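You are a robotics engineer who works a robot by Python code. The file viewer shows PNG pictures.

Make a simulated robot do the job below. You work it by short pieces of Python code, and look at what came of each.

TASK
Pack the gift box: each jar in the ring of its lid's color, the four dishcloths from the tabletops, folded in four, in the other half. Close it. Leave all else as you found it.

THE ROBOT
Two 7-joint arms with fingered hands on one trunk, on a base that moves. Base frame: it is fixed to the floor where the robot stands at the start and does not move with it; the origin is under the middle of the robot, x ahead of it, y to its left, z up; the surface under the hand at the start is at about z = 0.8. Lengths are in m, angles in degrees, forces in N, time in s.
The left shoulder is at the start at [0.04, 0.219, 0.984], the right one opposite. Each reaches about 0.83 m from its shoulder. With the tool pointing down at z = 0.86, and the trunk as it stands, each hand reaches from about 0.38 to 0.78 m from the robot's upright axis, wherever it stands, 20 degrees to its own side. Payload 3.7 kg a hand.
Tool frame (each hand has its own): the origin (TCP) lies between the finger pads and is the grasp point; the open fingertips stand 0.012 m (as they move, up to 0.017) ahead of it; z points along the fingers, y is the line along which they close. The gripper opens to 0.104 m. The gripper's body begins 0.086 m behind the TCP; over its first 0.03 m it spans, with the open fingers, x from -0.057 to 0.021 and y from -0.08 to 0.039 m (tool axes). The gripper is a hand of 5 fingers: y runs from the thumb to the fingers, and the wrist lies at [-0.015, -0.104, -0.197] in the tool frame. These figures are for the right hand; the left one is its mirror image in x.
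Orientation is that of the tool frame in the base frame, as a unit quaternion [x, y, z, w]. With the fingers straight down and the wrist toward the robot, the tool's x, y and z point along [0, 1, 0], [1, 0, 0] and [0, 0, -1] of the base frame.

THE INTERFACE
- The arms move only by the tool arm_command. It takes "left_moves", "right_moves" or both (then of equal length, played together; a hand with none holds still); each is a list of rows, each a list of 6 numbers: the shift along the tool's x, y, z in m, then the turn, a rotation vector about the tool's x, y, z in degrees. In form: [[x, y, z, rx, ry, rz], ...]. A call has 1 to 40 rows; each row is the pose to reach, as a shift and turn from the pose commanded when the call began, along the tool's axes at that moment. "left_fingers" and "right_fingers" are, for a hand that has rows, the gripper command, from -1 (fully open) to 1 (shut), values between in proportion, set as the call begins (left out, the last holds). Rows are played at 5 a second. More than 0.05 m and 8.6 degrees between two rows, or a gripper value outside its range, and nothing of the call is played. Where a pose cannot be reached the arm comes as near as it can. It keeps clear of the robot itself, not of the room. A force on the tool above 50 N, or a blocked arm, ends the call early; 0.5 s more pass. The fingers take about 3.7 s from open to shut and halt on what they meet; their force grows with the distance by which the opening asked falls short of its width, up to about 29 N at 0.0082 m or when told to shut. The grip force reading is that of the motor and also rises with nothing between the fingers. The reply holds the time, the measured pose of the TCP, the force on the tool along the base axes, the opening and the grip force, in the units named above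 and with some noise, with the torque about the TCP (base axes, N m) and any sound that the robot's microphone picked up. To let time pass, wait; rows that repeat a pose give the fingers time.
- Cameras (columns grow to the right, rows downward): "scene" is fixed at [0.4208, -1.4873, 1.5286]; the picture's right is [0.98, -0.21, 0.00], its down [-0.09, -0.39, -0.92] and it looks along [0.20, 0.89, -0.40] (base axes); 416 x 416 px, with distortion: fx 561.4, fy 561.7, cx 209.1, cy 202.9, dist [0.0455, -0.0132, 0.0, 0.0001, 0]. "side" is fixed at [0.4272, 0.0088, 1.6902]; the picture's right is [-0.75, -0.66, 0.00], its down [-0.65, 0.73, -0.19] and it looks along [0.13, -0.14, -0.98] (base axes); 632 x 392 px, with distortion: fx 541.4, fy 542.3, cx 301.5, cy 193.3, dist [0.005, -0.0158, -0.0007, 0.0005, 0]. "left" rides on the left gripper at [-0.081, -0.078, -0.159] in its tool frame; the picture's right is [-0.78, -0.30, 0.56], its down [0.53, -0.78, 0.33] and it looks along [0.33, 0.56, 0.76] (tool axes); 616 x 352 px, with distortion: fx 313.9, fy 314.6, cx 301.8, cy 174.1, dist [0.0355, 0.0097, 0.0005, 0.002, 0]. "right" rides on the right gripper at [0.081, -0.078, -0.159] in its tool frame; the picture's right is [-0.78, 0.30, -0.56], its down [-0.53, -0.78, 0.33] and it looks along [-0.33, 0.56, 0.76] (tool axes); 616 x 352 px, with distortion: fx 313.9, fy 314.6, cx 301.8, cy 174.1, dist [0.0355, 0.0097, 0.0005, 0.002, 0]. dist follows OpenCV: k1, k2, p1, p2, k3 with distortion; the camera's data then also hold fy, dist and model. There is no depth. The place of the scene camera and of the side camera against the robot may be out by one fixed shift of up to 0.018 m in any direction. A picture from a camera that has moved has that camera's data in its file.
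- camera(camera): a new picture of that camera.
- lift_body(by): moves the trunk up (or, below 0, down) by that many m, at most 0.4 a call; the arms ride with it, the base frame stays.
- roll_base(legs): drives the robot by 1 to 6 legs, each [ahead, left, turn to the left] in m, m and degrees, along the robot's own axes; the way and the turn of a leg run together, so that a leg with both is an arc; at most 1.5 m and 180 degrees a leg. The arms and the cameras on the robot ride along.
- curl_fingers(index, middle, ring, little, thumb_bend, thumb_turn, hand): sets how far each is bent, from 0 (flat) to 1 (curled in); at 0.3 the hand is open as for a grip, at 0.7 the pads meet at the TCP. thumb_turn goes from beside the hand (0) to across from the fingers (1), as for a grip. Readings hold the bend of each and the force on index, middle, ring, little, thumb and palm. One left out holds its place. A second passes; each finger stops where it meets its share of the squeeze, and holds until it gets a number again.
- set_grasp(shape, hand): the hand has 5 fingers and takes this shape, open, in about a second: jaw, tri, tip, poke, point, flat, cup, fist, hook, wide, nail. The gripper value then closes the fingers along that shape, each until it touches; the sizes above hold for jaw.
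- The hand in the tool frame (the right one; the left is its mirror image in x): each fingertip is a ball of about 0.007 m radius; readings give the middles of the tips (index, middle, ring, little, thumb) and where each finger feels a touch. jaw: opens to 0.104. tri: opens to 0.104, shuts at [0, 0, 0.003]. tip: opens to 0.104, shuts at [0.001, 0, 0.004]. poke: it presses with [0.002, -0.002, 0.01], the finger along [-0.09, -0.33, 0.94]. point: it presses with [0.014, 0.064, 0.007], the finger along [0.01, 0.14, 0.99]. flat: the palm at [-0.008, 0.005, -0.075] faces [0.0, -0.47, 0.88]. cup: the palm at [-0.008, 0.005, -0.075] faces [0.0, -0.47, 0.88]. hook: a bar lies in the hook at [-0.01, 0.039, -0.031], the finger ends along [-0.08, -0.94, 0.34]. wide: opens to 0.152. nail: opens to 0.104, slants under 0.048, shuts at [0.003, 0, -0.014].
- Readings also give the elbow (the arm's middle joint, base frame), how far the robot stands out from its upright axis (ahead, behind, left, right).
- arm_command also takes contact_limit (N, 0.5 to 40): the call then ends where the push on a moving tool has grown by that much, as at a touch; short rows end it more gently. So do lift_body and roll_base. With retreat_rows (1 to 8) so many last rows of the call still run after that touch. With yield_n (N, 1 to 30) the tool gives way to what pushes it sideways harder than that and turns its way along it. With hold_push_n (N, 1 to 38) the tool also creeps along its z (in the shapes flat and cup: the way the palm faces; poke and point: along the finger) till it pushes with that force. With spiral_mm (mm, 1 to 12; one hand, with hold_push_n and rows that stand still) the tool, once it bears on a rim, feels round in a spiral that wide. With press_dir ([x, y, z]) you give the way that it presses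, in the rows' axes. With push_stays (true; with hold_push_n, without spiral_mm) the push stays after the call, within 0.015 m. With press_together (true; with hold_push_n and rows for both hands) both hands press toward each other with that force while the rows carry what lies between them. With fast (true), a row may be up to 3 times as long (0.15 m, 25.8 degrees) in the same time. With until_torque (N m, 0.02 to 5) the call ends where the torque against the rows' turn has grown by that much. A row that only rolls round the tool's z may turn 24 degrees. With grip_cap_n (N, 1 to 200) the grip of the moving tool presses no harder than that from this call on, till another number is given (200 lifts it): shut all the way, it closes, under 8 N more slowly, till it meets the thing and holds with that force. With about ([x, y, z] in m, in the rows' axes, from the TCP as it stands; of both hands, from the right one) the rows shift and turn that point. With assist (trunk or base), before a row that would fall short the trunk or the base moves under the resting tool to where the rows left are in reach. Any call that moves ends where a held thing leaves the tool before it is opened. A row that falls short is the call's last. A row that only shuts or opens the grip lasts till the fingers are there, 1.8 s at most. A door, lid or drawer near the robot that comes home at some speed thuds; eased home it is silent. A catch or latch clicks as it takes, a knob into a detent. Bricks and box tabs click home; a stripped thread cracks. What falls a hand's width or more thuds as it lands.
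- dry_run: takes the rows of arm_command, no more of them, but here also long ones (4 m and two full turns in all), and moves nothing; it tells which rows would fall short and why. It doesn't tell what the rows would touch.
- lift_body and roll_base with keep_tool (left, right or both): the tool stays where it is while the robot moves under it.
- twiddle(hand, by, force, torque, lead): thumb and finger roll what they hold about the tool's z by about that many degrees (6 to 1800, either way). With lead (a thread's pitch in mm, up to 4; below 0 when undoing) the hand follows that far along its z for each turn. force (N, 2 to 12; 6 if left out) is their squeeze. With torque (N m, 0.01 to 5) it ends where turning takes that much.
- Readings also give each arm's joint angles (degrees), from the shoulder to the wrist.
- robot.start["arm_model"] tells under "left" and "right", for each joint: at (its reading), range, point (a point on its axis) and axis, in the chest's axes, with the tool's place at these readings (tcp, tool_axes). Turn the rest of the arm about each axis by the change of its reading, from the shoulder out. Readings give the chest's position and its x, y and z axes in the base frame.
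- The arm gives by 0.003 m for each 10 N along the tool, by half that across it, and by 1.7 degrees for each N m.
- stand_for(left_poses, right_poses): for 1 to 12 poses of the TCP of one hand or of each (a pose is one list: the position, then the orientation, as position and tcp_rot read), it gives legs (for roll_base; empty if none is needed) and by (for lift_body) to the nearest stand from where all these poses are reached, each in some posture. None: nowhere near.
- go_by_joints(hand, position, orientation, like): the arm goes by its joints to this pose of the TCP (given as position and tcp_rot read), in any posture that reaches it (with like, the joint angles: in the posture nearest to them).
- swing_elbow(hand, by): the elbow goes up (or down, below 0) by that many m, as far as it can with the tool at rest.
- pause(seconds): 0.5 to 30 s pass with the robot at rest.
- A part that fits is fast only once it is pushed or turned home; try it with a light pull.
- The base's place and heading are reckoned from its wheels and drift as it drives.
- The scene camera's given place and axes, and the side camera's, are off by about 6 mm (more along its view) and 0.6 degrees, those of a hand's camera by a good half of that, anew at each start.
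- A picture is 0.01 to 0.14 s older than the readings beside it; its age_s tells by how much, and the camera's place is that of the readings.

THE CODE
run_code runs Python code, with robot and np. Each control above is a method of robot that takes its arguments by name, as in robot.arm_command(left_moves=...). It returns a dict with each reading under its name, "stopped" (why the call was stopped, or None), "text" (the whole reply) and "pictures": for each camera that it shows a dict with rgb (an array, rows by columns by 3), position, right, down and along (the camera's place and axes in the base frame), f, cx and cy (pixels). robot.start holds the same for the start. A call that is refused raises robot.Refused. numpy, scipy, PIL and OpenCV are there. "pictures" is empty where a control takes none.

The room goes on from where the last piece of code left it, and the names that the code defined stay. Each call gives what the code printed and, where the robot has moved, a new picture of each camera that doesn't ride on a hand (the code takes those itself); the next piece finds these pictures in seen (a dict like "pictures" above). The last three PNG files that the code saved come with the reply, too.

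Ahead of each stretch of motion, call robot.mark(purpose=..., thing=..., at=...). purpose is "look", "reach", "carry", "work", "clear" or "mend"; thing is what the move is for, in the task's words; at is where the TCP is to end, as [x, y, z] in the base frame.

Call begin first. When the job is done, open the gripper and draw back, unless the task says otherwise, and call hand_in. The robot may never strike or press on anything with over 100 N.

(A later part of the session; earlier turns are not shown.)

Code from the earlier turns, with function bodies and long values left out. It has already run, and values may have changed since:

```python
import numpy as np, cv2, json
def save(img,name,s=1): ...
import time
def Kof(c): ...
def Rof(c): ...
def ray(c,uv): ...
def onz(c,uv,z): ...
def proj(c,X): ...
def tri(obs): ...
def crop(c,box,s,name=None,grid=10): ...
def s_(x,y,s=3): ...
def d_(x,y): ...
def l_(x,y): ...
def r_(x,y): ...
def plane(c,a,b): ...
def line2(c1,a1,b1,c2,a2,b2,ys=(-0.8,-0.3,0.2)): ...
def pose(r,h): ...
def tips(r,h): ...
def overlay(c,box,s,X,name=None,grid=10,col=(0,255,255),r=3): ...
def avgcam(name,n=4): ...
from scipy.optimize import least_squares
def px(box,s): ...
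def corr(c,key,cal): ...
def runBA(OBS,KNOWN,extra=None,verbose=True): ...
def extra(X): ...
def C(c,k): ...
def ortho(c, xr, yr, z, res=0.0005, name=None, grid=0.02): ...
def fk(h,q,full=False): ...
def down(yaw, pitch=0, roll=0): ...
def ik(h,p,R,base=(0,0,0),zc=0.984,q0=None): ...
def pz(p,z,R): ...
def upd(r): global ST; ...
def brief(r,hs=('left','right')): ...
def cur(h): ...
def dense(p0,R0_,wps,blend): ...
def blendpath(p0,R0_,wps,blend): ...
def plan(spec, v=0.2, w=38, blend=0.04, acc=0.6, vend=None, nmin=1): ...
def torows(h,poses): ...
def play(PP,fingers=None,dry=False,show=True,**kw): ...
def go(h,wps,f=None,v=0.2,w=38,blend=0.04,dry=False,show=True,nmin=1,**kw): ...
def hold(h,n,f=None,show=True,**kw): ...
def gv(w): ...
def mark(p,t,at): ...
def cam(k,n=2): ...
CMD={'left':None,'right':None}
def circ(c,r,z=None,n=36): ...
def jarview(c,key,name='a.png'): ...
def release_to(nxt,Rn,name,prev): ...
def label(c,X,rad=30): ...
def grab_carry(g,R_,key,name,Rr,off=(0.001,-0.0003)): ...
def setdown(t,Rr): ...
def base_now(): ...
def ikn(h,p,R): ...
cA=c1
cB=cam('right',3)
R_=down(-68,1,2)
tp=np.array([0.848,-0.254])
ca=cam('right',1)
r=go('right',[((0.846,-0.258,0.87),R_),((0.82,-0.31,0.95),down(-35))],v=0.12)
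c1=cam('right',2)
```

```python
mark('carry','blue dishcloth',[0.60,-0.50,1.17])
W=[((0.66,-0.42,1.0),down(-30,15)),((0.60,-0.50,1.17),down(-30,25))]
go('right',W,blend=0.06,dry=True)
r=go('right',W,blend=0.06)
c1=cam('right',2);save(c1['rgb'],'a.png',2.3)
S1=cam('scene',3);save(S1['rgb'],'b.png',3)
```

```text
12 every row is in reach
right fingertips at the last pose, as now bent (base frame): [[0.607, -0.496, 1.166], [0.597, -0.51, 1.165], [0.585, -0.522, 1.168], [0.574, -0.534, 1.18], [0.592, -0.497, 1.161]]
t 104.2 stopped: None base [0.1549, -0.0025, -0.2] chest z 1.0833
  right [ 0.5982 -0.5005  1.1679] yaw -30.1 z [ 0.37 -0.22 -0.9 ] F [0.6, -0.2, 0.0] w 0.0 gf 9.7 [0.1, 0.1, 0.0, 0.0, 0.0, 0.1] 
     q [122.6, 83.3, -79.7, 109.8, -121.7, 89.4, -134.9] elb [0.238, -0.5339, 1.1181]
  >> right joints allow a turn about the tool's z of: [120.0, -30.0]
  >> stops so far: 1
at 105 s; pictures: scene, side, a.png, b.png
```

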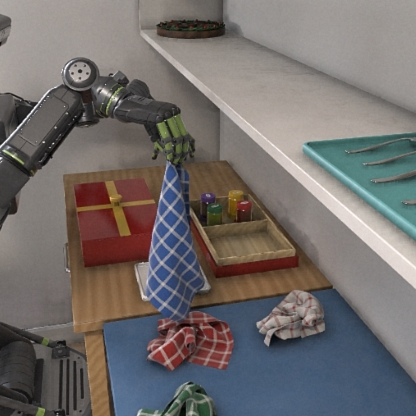

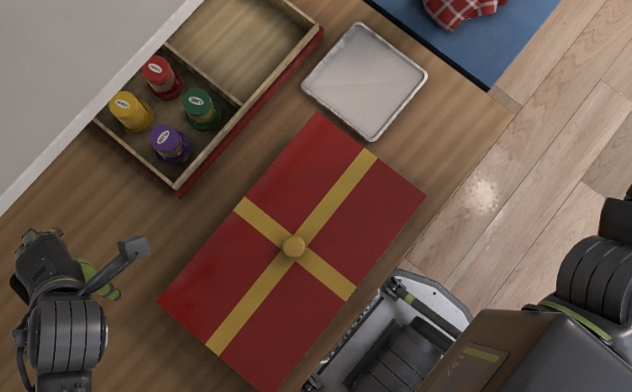

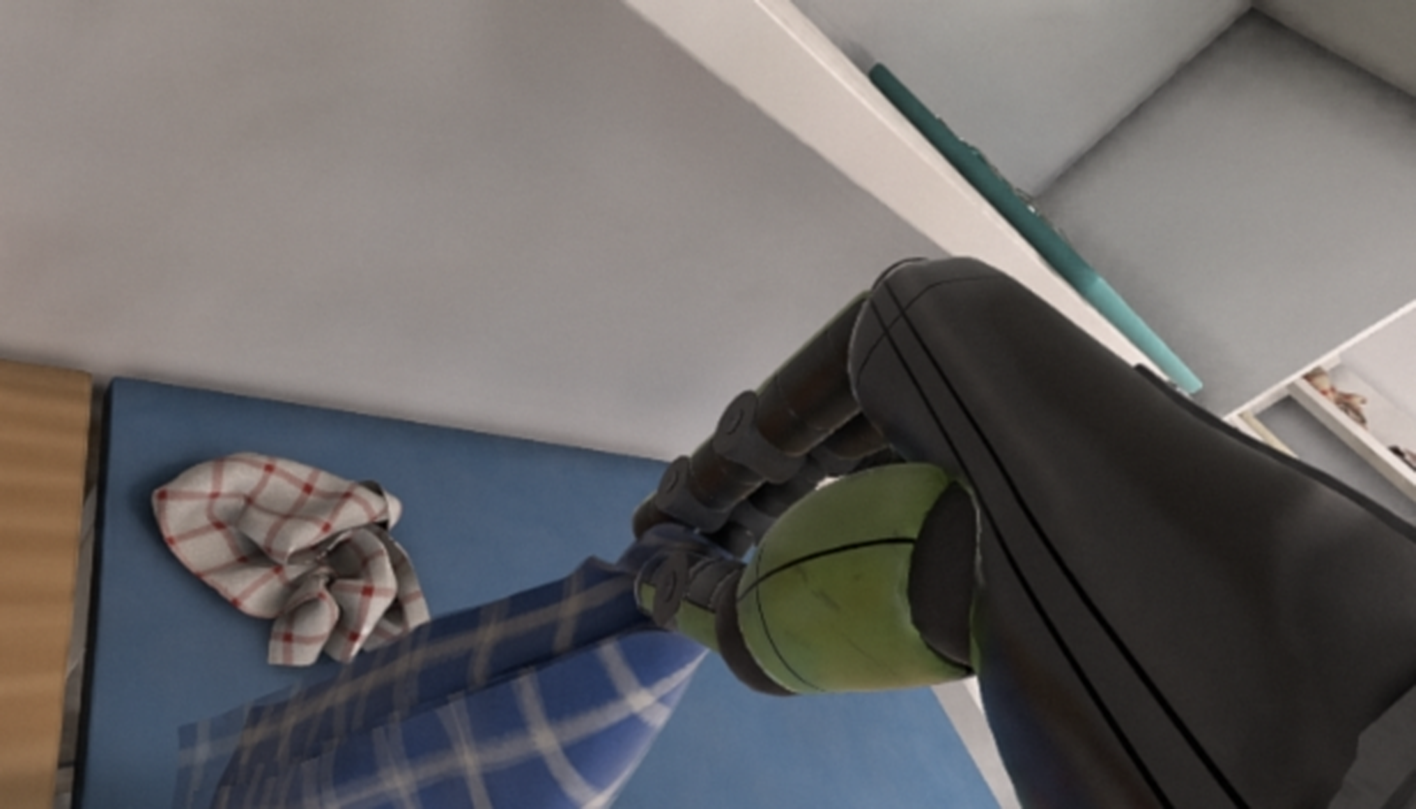

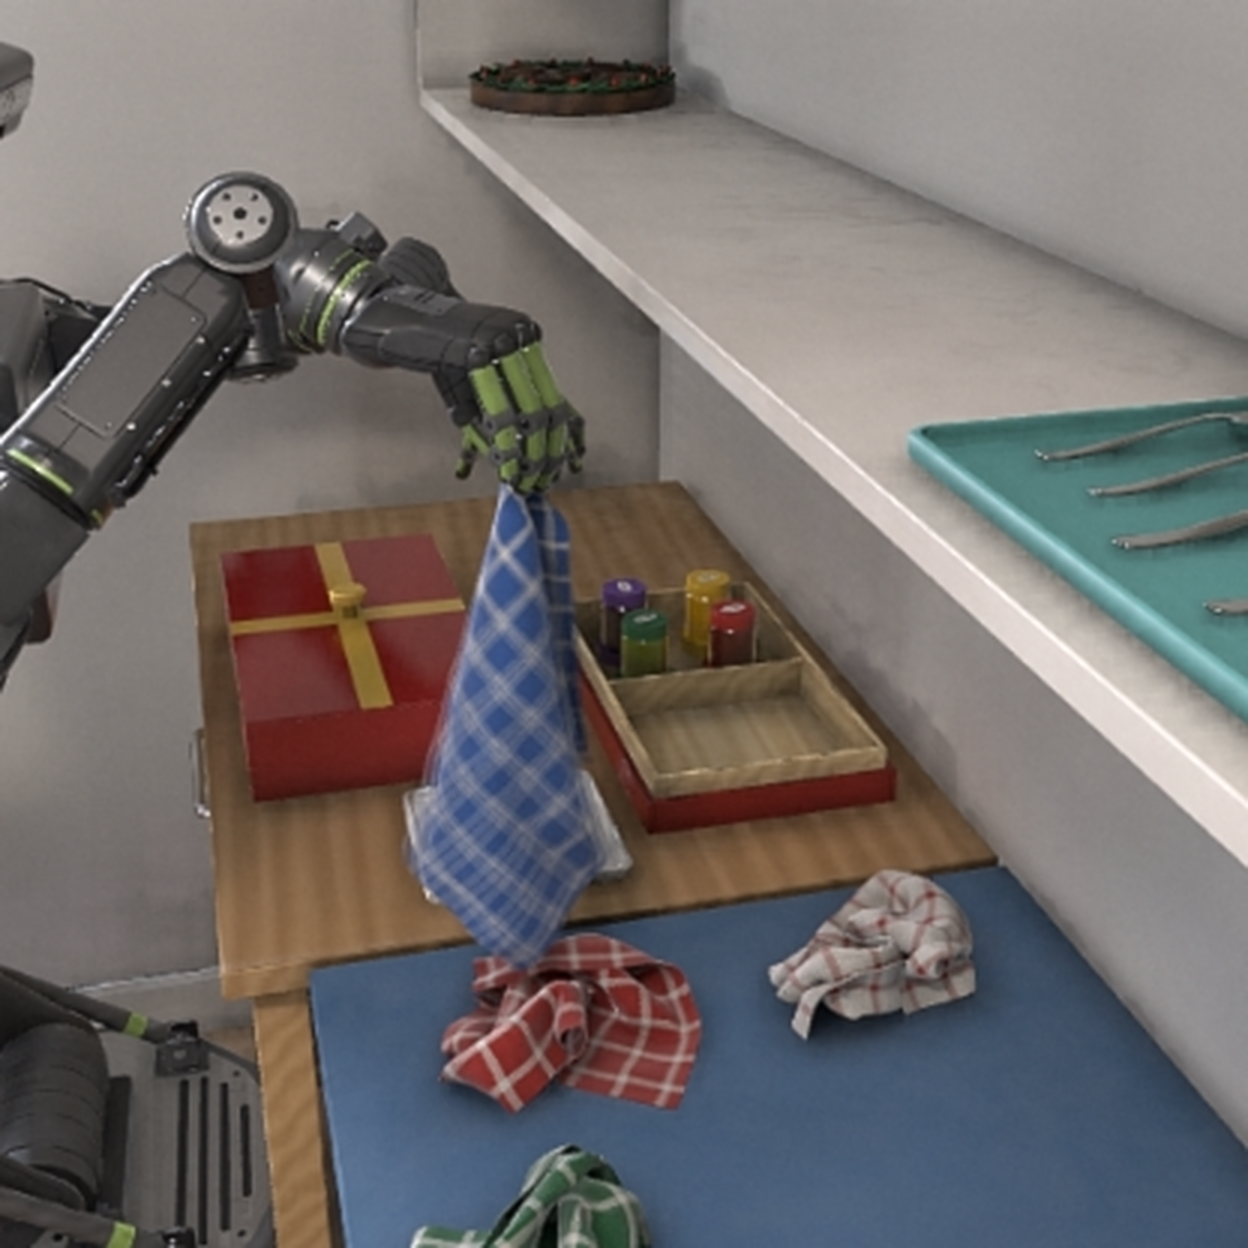

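```python
print('table right end',[onz(c1,s_(*p,2.3),0.797) for p in [(935,687),(990,805)]],'back',[onz(c1,s_(*p,2.3),0.797) for p in [(113,380),(665,462)]])
time.sleep(3)
S1=cam('scene',1);crop(S1,(110,140,230,340),6,'a.png')
c1=cam('right',1);ortho(c1,(0.35,1.0),(-1.7,-0.4),0.797,0.001,'b.png',0.1)
L1=cam('left',1);save(L1['rgb'],'c.png',2)
p,_=cur('right')
for z in (0.8,0.82,0.84,0.86,0.9,0.95,1.0): print(z,proj(S1,(p[0],p[1],z)))
```

```text
table right end [array([ 0.658 , -1.3661,  0.797 ]), array([ 0.5153, -1.338 ,  0.797 ])] back [array([ 0.9626, -0.4471,  0.797 ]), array([ 0.9799, -0.999 ,  0.797 ])]
0.8 [[183.836  319.7538]]
0.82 [[183.6481 311.9632]]
0.84 [[183.4573 304.0711]]
0.86 [[183.2635 296.0753]]
0.9 [[182.8667 279.7622]]
0.95 [[182.3525 258.7409]]
1.0 [[181.8166 236.9781]]
at 109 s; pictures: a.png, b.png, c.png
```

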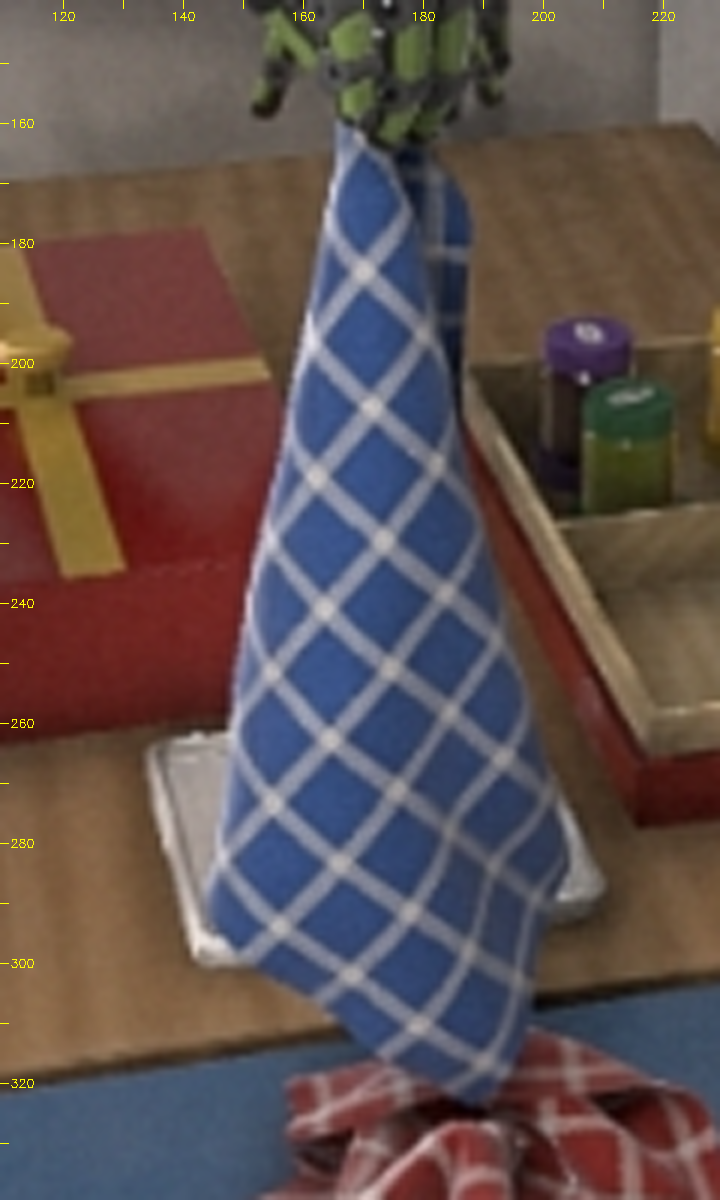

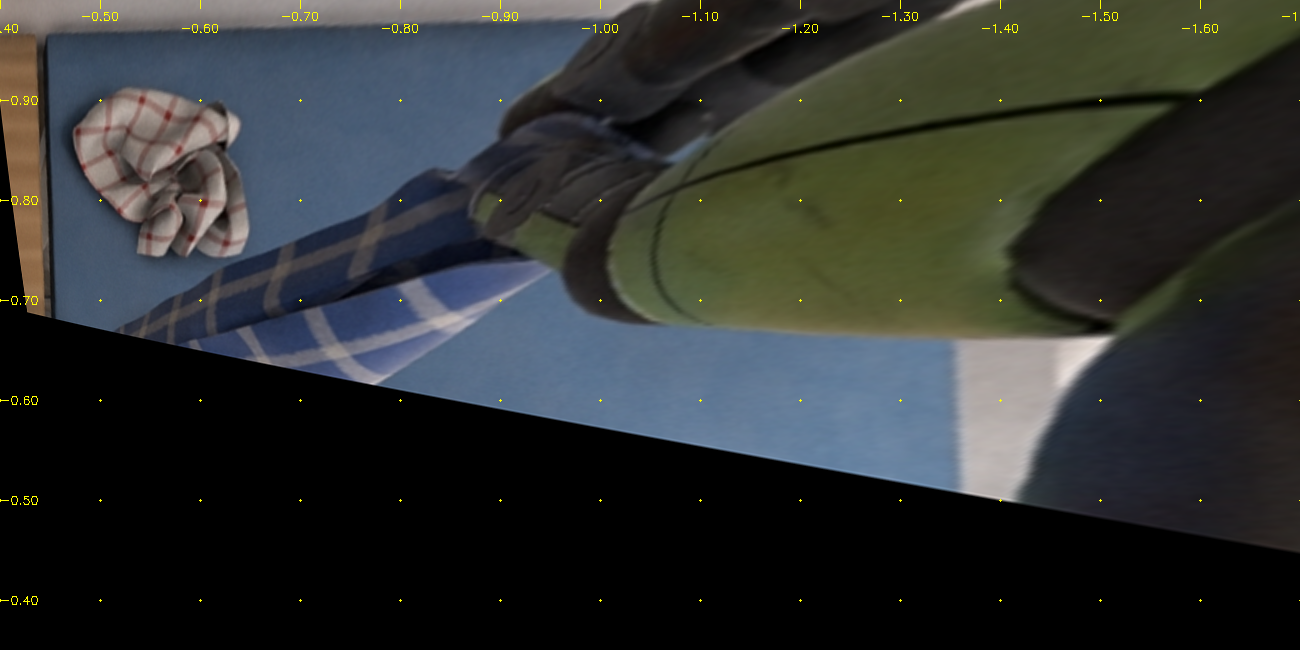

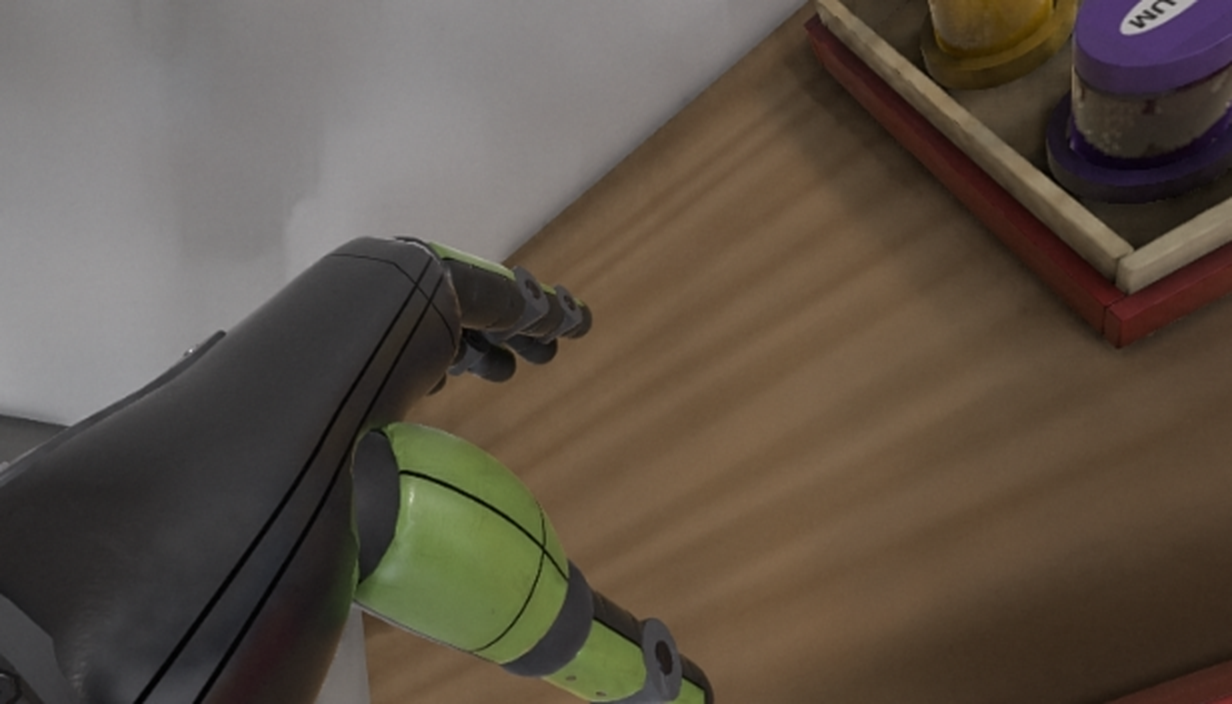

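```python
mark('carry','blue dishcloth',[0.53,-1.42,1.23])
r=upd(robot.lift_body(by=0.06));brief(r,())
r=upd(robot.roll_base(legs=[[-0.075,-0.2,0],[0,-0.62,0]]));brief(r)
CMD={'left':None,'right':None}
L1=cam('left',1);R1=cam('right',1)
save(np.vstack([L1['rgb'],R1['rgb']]),'a.png',2)
```

```text
t 110.7 stopped: None base [0.1549, -0.0025, -0.2] chest z 1.1453
  >> stops so far: 1
t 116.3 stopped: None base [0.0802, -0.8275, 0.0] chest z 1.1452
  left [ 0.6223 -0.6483  0.9954] yaw 0.5 z [-0.01  0.01 -1.  ] F [0.2, -0.1, -0.1] w 0.1036 gf 0.2 [0.0, 0.1, 0.0, 0.1, 0.0, 0.0] 
     q [73.0, 42.0, -58.2, 105.9, 51.7, -91.8, 52.3] elb [0.3601, -0.412, 1.0839]
  right [ 0.529  -1.3295  1.228 ] yaw -30.1 z [ 0.37 -0.21 -0.91] F [0.3, 0.0, 0.2] w 0.0 gf 10.3 [0.1, 0.0, 0.1, 0.0, 0.0, 0.0] 
     q [125.5, 83.5, -83.1, 109.9, -121.3, 88.9, -134.4] elb [0.1669, -1.363, 1.1801]
  >> stops so far: 1
at 117 s; pictures: scene, side, a.png
```

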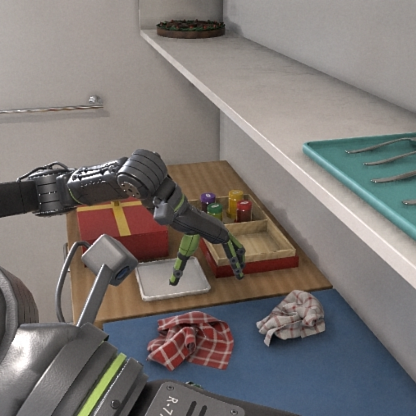

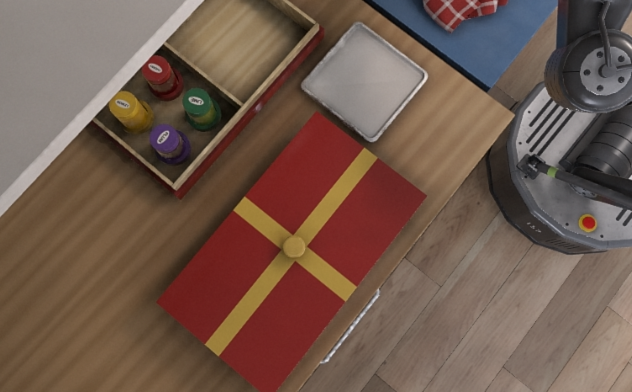

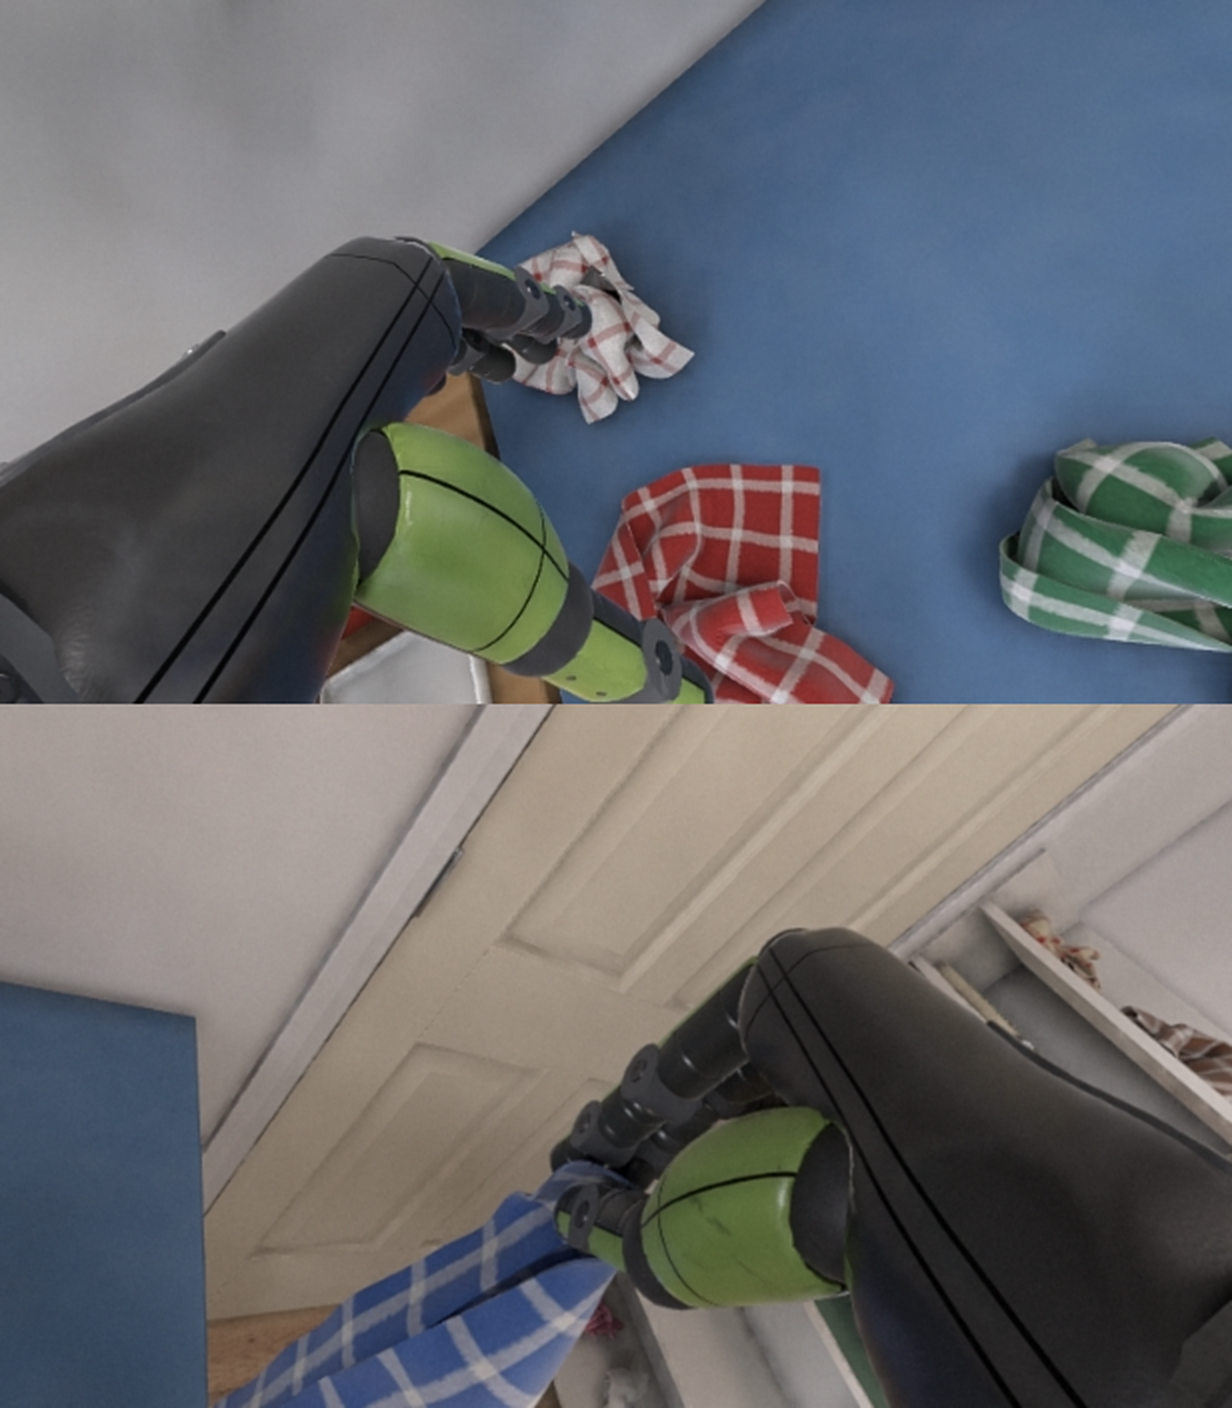

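```python
ortho(L1,(0.4,1.0),(-1.2,-0.4),0.80,0.0006,'a.png',0.05)
for roll in (-60,-75,-90):
  for yaw in (-20,0,20,40):
    print(roll,yaw,*ikn('left',(0.55,-0.95,0.96),down(yaw,0,roll)))
for yaw in (-60,-30,0,20):
    print(yaw,*ikn('right',(0.58,-1.04,1.2),down(yaw,25)))
```

```text
-60 -20 [ 45.  18. -49.  99.  64. -49.  55.] 0.0 [ 0.35 -0.53  0.94]
-60 0 [ 37.  15. -48. 112.  27. -57.  86.] 0.0 [ 0.32 -0.55  0.91]
-60 20 [ 35.   9. -56. 117.  -2. -72. 110.] 0.0 [ 0.31 -0.58  0.89]
-60 40 [ 43.   3. -70. 113. -18. -94. 131.] 0.0 [ 0.34 -0.62  0.92]
-75 -20 [ 36.  16. -42.  95.  77. -42.  43.] 0.0 [ 0.31 -0.54  0.9 ]
-75 0 [ 25.  12. -40. 110.  32. -41.  78.] 0.0 [ 0.27 -0.56  0.87]
-75 20 [ 16.   3. -43. 116.  -8. -50. 101.] 0.0 [ 0.22 -0.61  0.84]
-75 40 [ 35.   6. -71. 113. -33. -80. 143.] 0.0 [ 0.31 -0.6   0.89]
-90 -20 [ 26.   7. -30.  90.  89. -45.  27.] 0.0 [ 0.27 -0.59  0.87]
-90 0 [ 18.  10. -37. 104.  47. -25.  65.] 0.0 [ 0.23 -0.57  0.85]
-90 20 [ -1. -13. -27. 111.  11. -27.  68.] 0.0 [ 0.13 -0.69  0.84]
-90 40 [ 36.  10. -79. 108. -48. -73. 166.] 0.0 [ 0.31 -0.58  0.89]
-60 [ 139.   20. -118.   97.  -99.  112.  -65.] 0.0 [ 0.33 -1.14  1.37]
-30 [ 119.   40.  -86.  115. -124.  111.  -91.] 0.0 [ 0.34 -1.24  1.27]
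0 [ 118.   57.  -83.  121. -117.   81. -116.] 0.0 [ 0.29 -1.31  1.24]
20 [ 115.   65.  -81.  116. -102.   62. -141.] 0.0 [ 0.26 -1.33  1.21]
at 117 s; pictures: a.png
```

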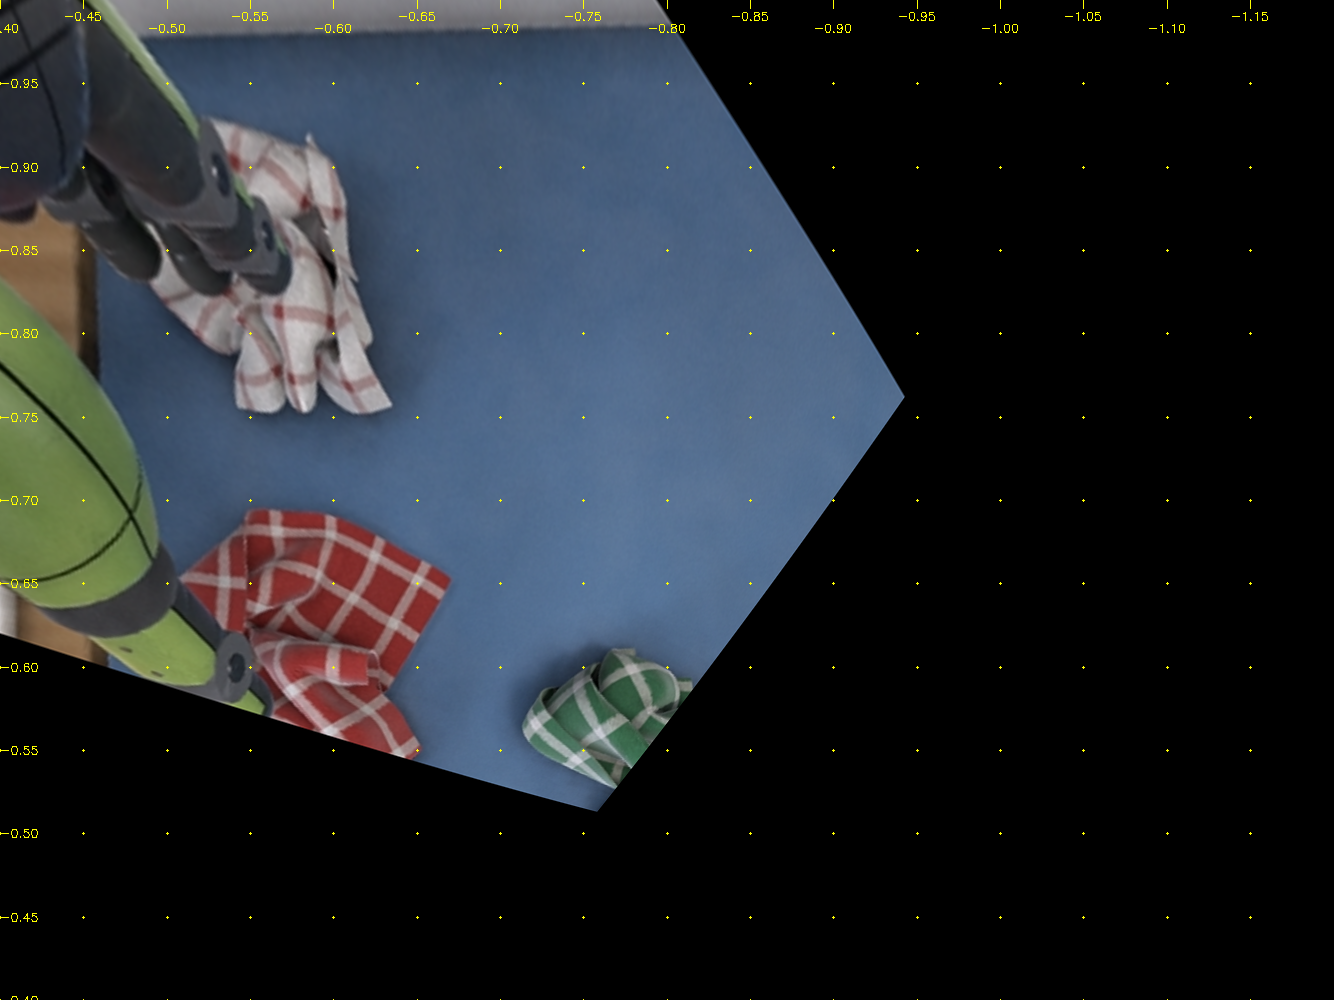

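```python
def go2(WL,WR,fl=None,fr=None,v=0.2,w=38,blend=0.04,dry=False,show=True,nmin=1,acc=0.6,**kw):
    f={}
    if fl is not None: f['left']=fl
    if fr is not None: f['right']=fr
    return play(plan({'left':WL,'right':WR},v,w,blend,acc,nmin=nmin),f,dry,show,**kw)
mark('reach','blue dishcloth',[0.54,-0.90,1.0])
WL=[((0.54,-0.88,1.0),down(5,0,-65))];WR=[((0.58,-1.05,1.25),down(-10,25))]
go2(WL,WR,dry=True)
r=go2(WL,WR,fl=gv(0.05),v=0.15,acc=0.25)
time.sleep(3)
L1=cam('left',1);R1=cam('right',1)
save(np.vstack([L1['rgb'],R1['rgb']]),'a.png',2)
```

```text
11 every row is in reach
left fingertips at the last pose, as now bent (base frame): [[0.597, -0.878, 1.006], [0.597, -0.872, 0.99], [0.598, -0.861, 0.976], [0.592, -0.838, 0.97], [0.48, -0.885, 1.0]]
right fingertips at the last pose, as now bent (base frame): [[0.586, -1.042, 1.248], [0.582, -1.059, 1.247], [0.575, -1.074, 1.25], [0.569, -1.089, 1.262], [0.573, -1.048, 1.243]]
t 120.4 stopped: None base [0.0802, -0.8276, 0.1] chest z 1.1454
  left [ 0.5385 -0.8782  1.0015] yaw 4.9 z [ 0.08 -0.9  -0.42] F [0.2, 1.0, -1.7] w 0.0498 gf 0.0 [0.1, 0.0, 0.0, 0.1, 0.0, 0.0] 
     q [37.2, 28.5, -45.2, 124.9, 30.0, -55.6, 97.1] elb [0.3041, -0.4731, 0.9271]
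  right [ 0.5797 -1.0474  1.2502] yaw -10.1 z [ 0.42 -0.07 -0.91] F [0.3, 0.0, 0.3] w 0.0 gf 9.9 [0.0, 0.0, 0.1, 0.1, 0.1, 0.1] 
     q [123.3, 50.2, -80.6, 113.7, -115.7, 93.7, -112.3] elb [0.3031, -1.281, 1.268]
  >> left joints allow a turn about the tool's z of: [360.0, -100.0]
  >> right joints allow a turn about the tool's z of: [150.0, -40.0]
  >> stops so far: 1
at 124 s; pictures: scene, side, a.png
```

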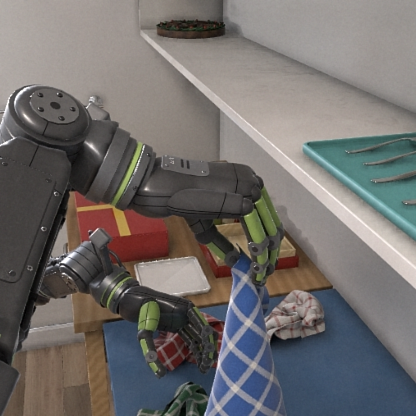

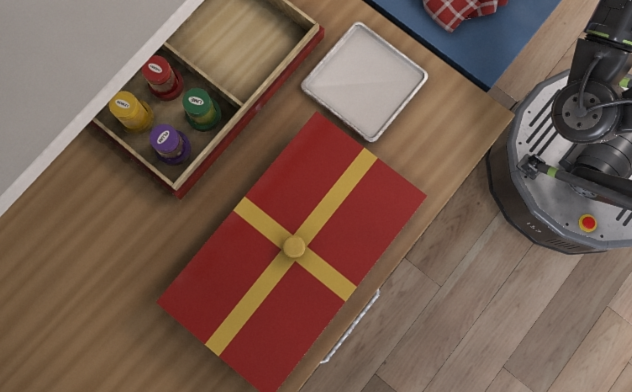

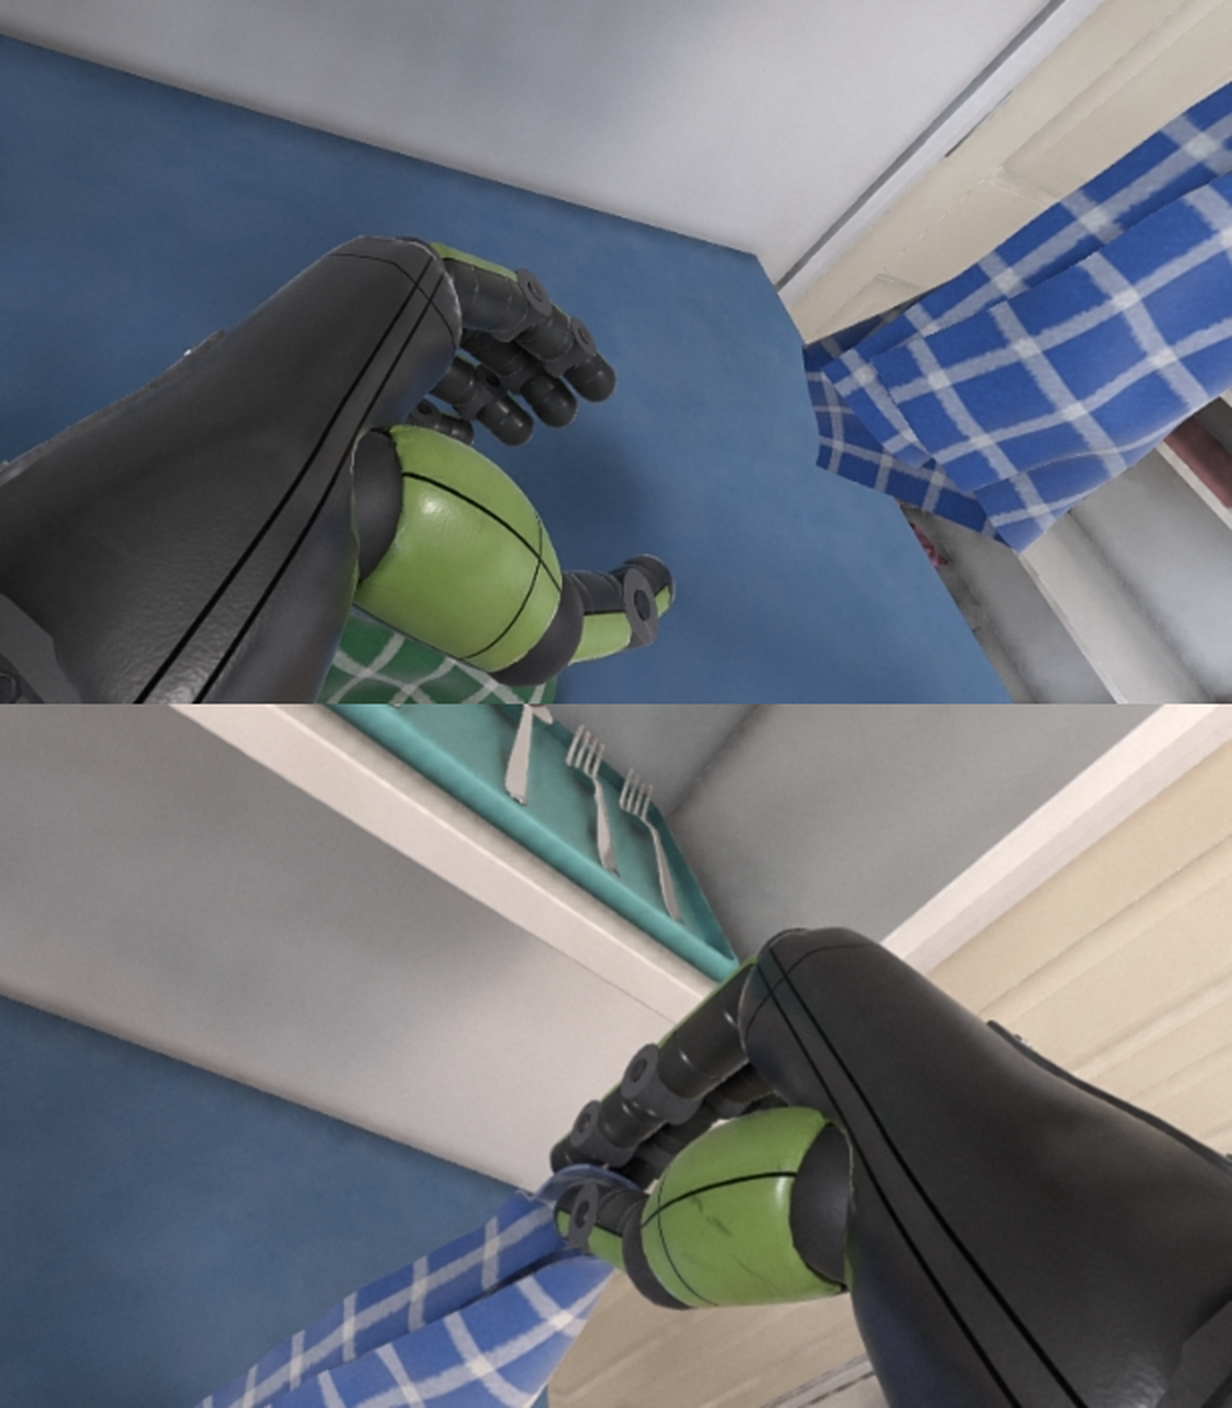

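```python
def virt(c,at,f=600,size=(800,1000),up=(0,0,1)):
    o=np.array(c['position']);a=np.array(at,float)-o;a/=np.linalg.norm(a);rt=np.cross(a,up);rt/=np.linalg.norm(rt);dn=np.cross(a,rt)
    W_,H_=size;xx,yy=np.meshgrid(np.arange(W_)-W_/2,np.arange(H_)-H_/2)
    d=(xx[...,None]*rt+yy[...,None]*dn+f*a).reshape(-1,3);Y=d@Rof(c).T
    x=Y[:,0]/Y[:,2];y=Y[:,1]/Y[:,2];k1,k2,p1,p2,k3=c['dist'];r2=x*x+y*y;g=1+k1*r2+k2*r2*r2
    u=(x*g+2*p1*x*y+p2*(r2+2*x*x))*c['f']+c['cx'];v=(y*g+p1*(r2+2*y*y)+2*p2*x*y)*c['fy']+c['cy'];u[(Y[:,2]<=0)|(r2>2.5)]=-50
    im=cv2.remap(np.ascontiguousarray(c['rgb']),u.reshape(H_,W_).astype(np.float32),v.reshape(H_,W_).astype(np.float32),cv2.INTER_CUBIC)
    return dict(position=o,right=rt,down=dn,along=a,f=f,fy=f,cx=W_/2,cy=H_/2,dist=np.zeros(5),rgb=im)
def marks(c,X,col=(0,255,255),r=4):
    im=c['rgb'].copy()
    for u in proj(c,X):
        if np.all(np.abs(u)<1e4): cv2.circle(im,(int(round(u[0])),int(round(u[1]))),r,col,1)
    return im
p,_=cur('right');plumb=[(p[0],p[1],z) for z in np.arange(0.86,1.26,0.02)]
vs=[]
for i in range(2):
    Lx=cam('left',1);vs.append(virt(Lx,(0.58,-1.05,1.0),1400,(750,1100)));time.sleep(0.4)
save(np.hstack([marks(v,plumb) for v in vs]),'a.png')
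R1=cam('right',1);vr=virt(R1,(0.58,-1.05,1.1),1200,(900,1000));save(marks(vr,plumb),'b.png')
print(Lx['position'],R1['position'])
```

```text
[ 0.4536 -0.7779  1.1428] [ 0.4598 -0.9448  1.3609]
at 129 s; pictures: a.png, b.png
```

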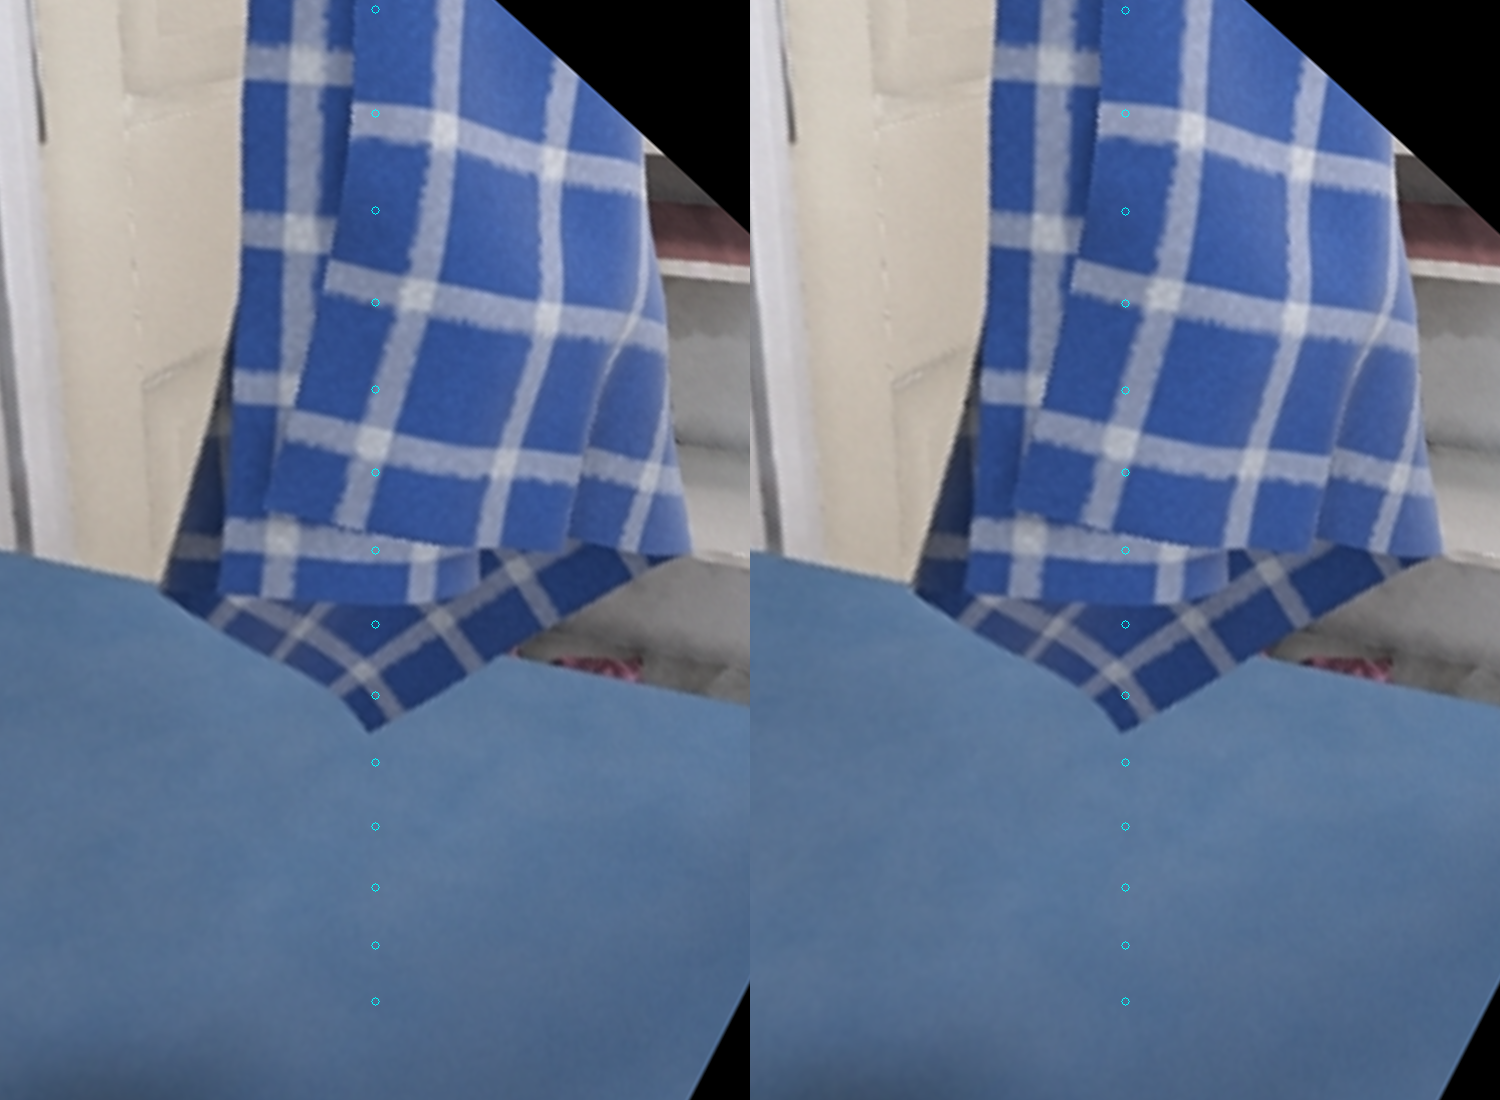

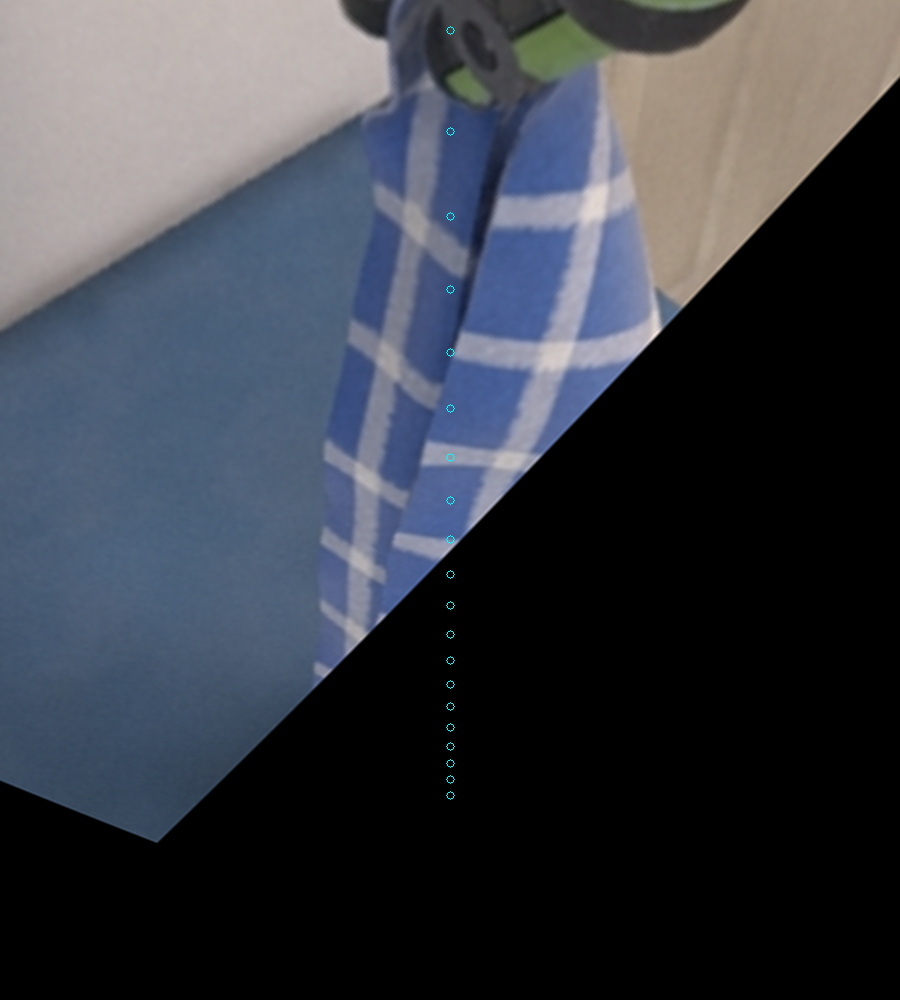

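```python
V=vs[0]
def gridfit(c,pts,d0=0.3,per=0.030,bend=0.3):
    # pts: {(i,j):uv} with grid coordinates in periods; finds depths so that neighbour distances match
    ks=list(pts);rs=[ray(c,pts[k])[1] for k in ks];o=np.array(c['position'])
    def f(d):
        X=o+np.array(rs)*d[:,None];r=[]
        for a in range(len(ks)):
            for b in range(a):
                L=np.linalg.norm(np.subtract(ks[a],ks[b]))
                if L<2.3: r.append((np.linalg.norm(X[a]-X[b])-L*per)/0.001*(1 if L<1.1 else 0.5))
        return np.array(r)
    sols=[]
    rng=np.random.default_rng(0);K=np.array(ks,float);K-=K.mean(0)
    for t in range(24):
        s=least_squares(f,d0+K@rng.normal(0,0.015,2));X=o+np.array(rs)*s.x[:,None]
        if not any(np.abs(X-Y).max()<0.003 for c_,Y in sols): sols.append((s.cost,X))
    sols.sort(key=lambda a:a[0]);return ks,sols
ks,sols=gridfit(V,{(0,0):(372,447),(1,0):(415,297),(2,0):(442,132),(0,1):(500,467),(1,1):(546,320),(2,1):(550,163),(-0.58,-0.58):(265,510),(0,-0.58):(288,424),(1,-0.58):(326,273),(2,-0.58):(352,118),(-0.58,0):(349,527),(-0.58,1):(488,547)})
for c_,X in sols[:3]: print('outer',round(c_,2),X[0],X[6],X[3],X[2])
ks,sols=gridfit(V,{(0,0):(279,538),(1,0):(293,390),(2,0):(300,232),(3,0):(307,65),(0,1):(422,548),(-0.35,-0.35):(218,593),(0,-0.35):(224,533),(1,-0.35):(233,386),(2,-0.35):(242,229),(-0.35,0):(277,599),(-0.35,1):(422,604)})
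for c_,X in sols[:3]: print('inner',round(c_,2),X[0],X[5],X[4],X[2])
```

```text
outer 6.34 [ 0.5615 -1.0089  1.0437] [ 0.5786 -0.9959  1.0323] [ 0.5426 -1.0302  1.0349] [ 0.5552 -1.026   1.1012]
outer 16.13 [ 0.564  -1.014   1.0415] [ 0.5809 -1.0001  1.0302] [ 0.5348 -1.0082  1.0443] [ 0.5583 -1.0336  1.0999]
outer 30.82 [ 0.5627 -1.0114  1.0426] [ 0.5809 -1.      1.0302] [ 0.5417 -1.0277  1.036 ] [ 0.559  -1.0354  1.0996]
inner 5.16 [ 0.5723 -0.9899  1.0301] [ 0.5803 -0.9799  1.0212] [ 0.5504 -1.0084  1.0243] [ 0.5656 -0.9887  1.0893]
inner 5.29 [ 0.5697 -0.9853  1.0325] [ 0.5782 -0.9765  1.0232] [ 0.5403 -0.9843  1.0367] [ 0.5796 -1.0151  1.0826]
inner 5.75 [ 0.5699 -0.9857  1.0323] [ 0.5776 -0.9756  1.0238] [ 0.5498 -1.007   1.0251] [ 0.5801 -1.0159  1.0823]
at 129 s; pictures: none, as the robot has not moved
```

```python
mark('reach','blue dishcloth',[0.57,-1.05,1.25])
W=[((0.57,-1.05,1.25),down(25,6))]
go('right',W,dry=True)
r=go('right',W,w=22,v=0.1)
time.sleep(3)
def hangviews(at,plz=None):
    p,_=cur('right')
    Lx=cam('left',1);Rx=cam('right',1)
    vl=virt(Lx,at,1300,(750,950));vr=virt(Rx,at,1900,(750,950))
    save(np.hstack([vl['rgb'],vr['rgb']]),'a.png');return vl,vr
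vl,vr=hangviews((0.57,-1.02,1.04))
```

```text
8 every row is in reach
right fingertips at the last pose, as now bent (base frame): [[0.571, -1.04, 1.246], [0.577, -1.056, 1.246], [0.581, -1.072, 1.25], [0.589, -1.086, 1.262], [0.563, -1.053, 1.245]]
t 131.3 stopped: None base [0.0802, -0.8276, 0.1] chest z 1.1452
  right [ 0.5696 -1.0469  1.2501] yaw 24.9 z [ 0.1   0.05 -0.99] F [0.3, 0.4, 1.3] w 0.0 gf 10.4 [0.0, 0.1, 0.0, 0.0, 0.1, 0.1] 
     q [119.6, 51.1, -74.0, 92.7, -83.8, 86.9, -157.8] elb [0.306, -1.285, 1.256]
  >> right joints allow a turn about the tool's z of: [130.0, -10.0]
  >> stops so far: 1
at 134 s; pictures: scene, side, a.png
```

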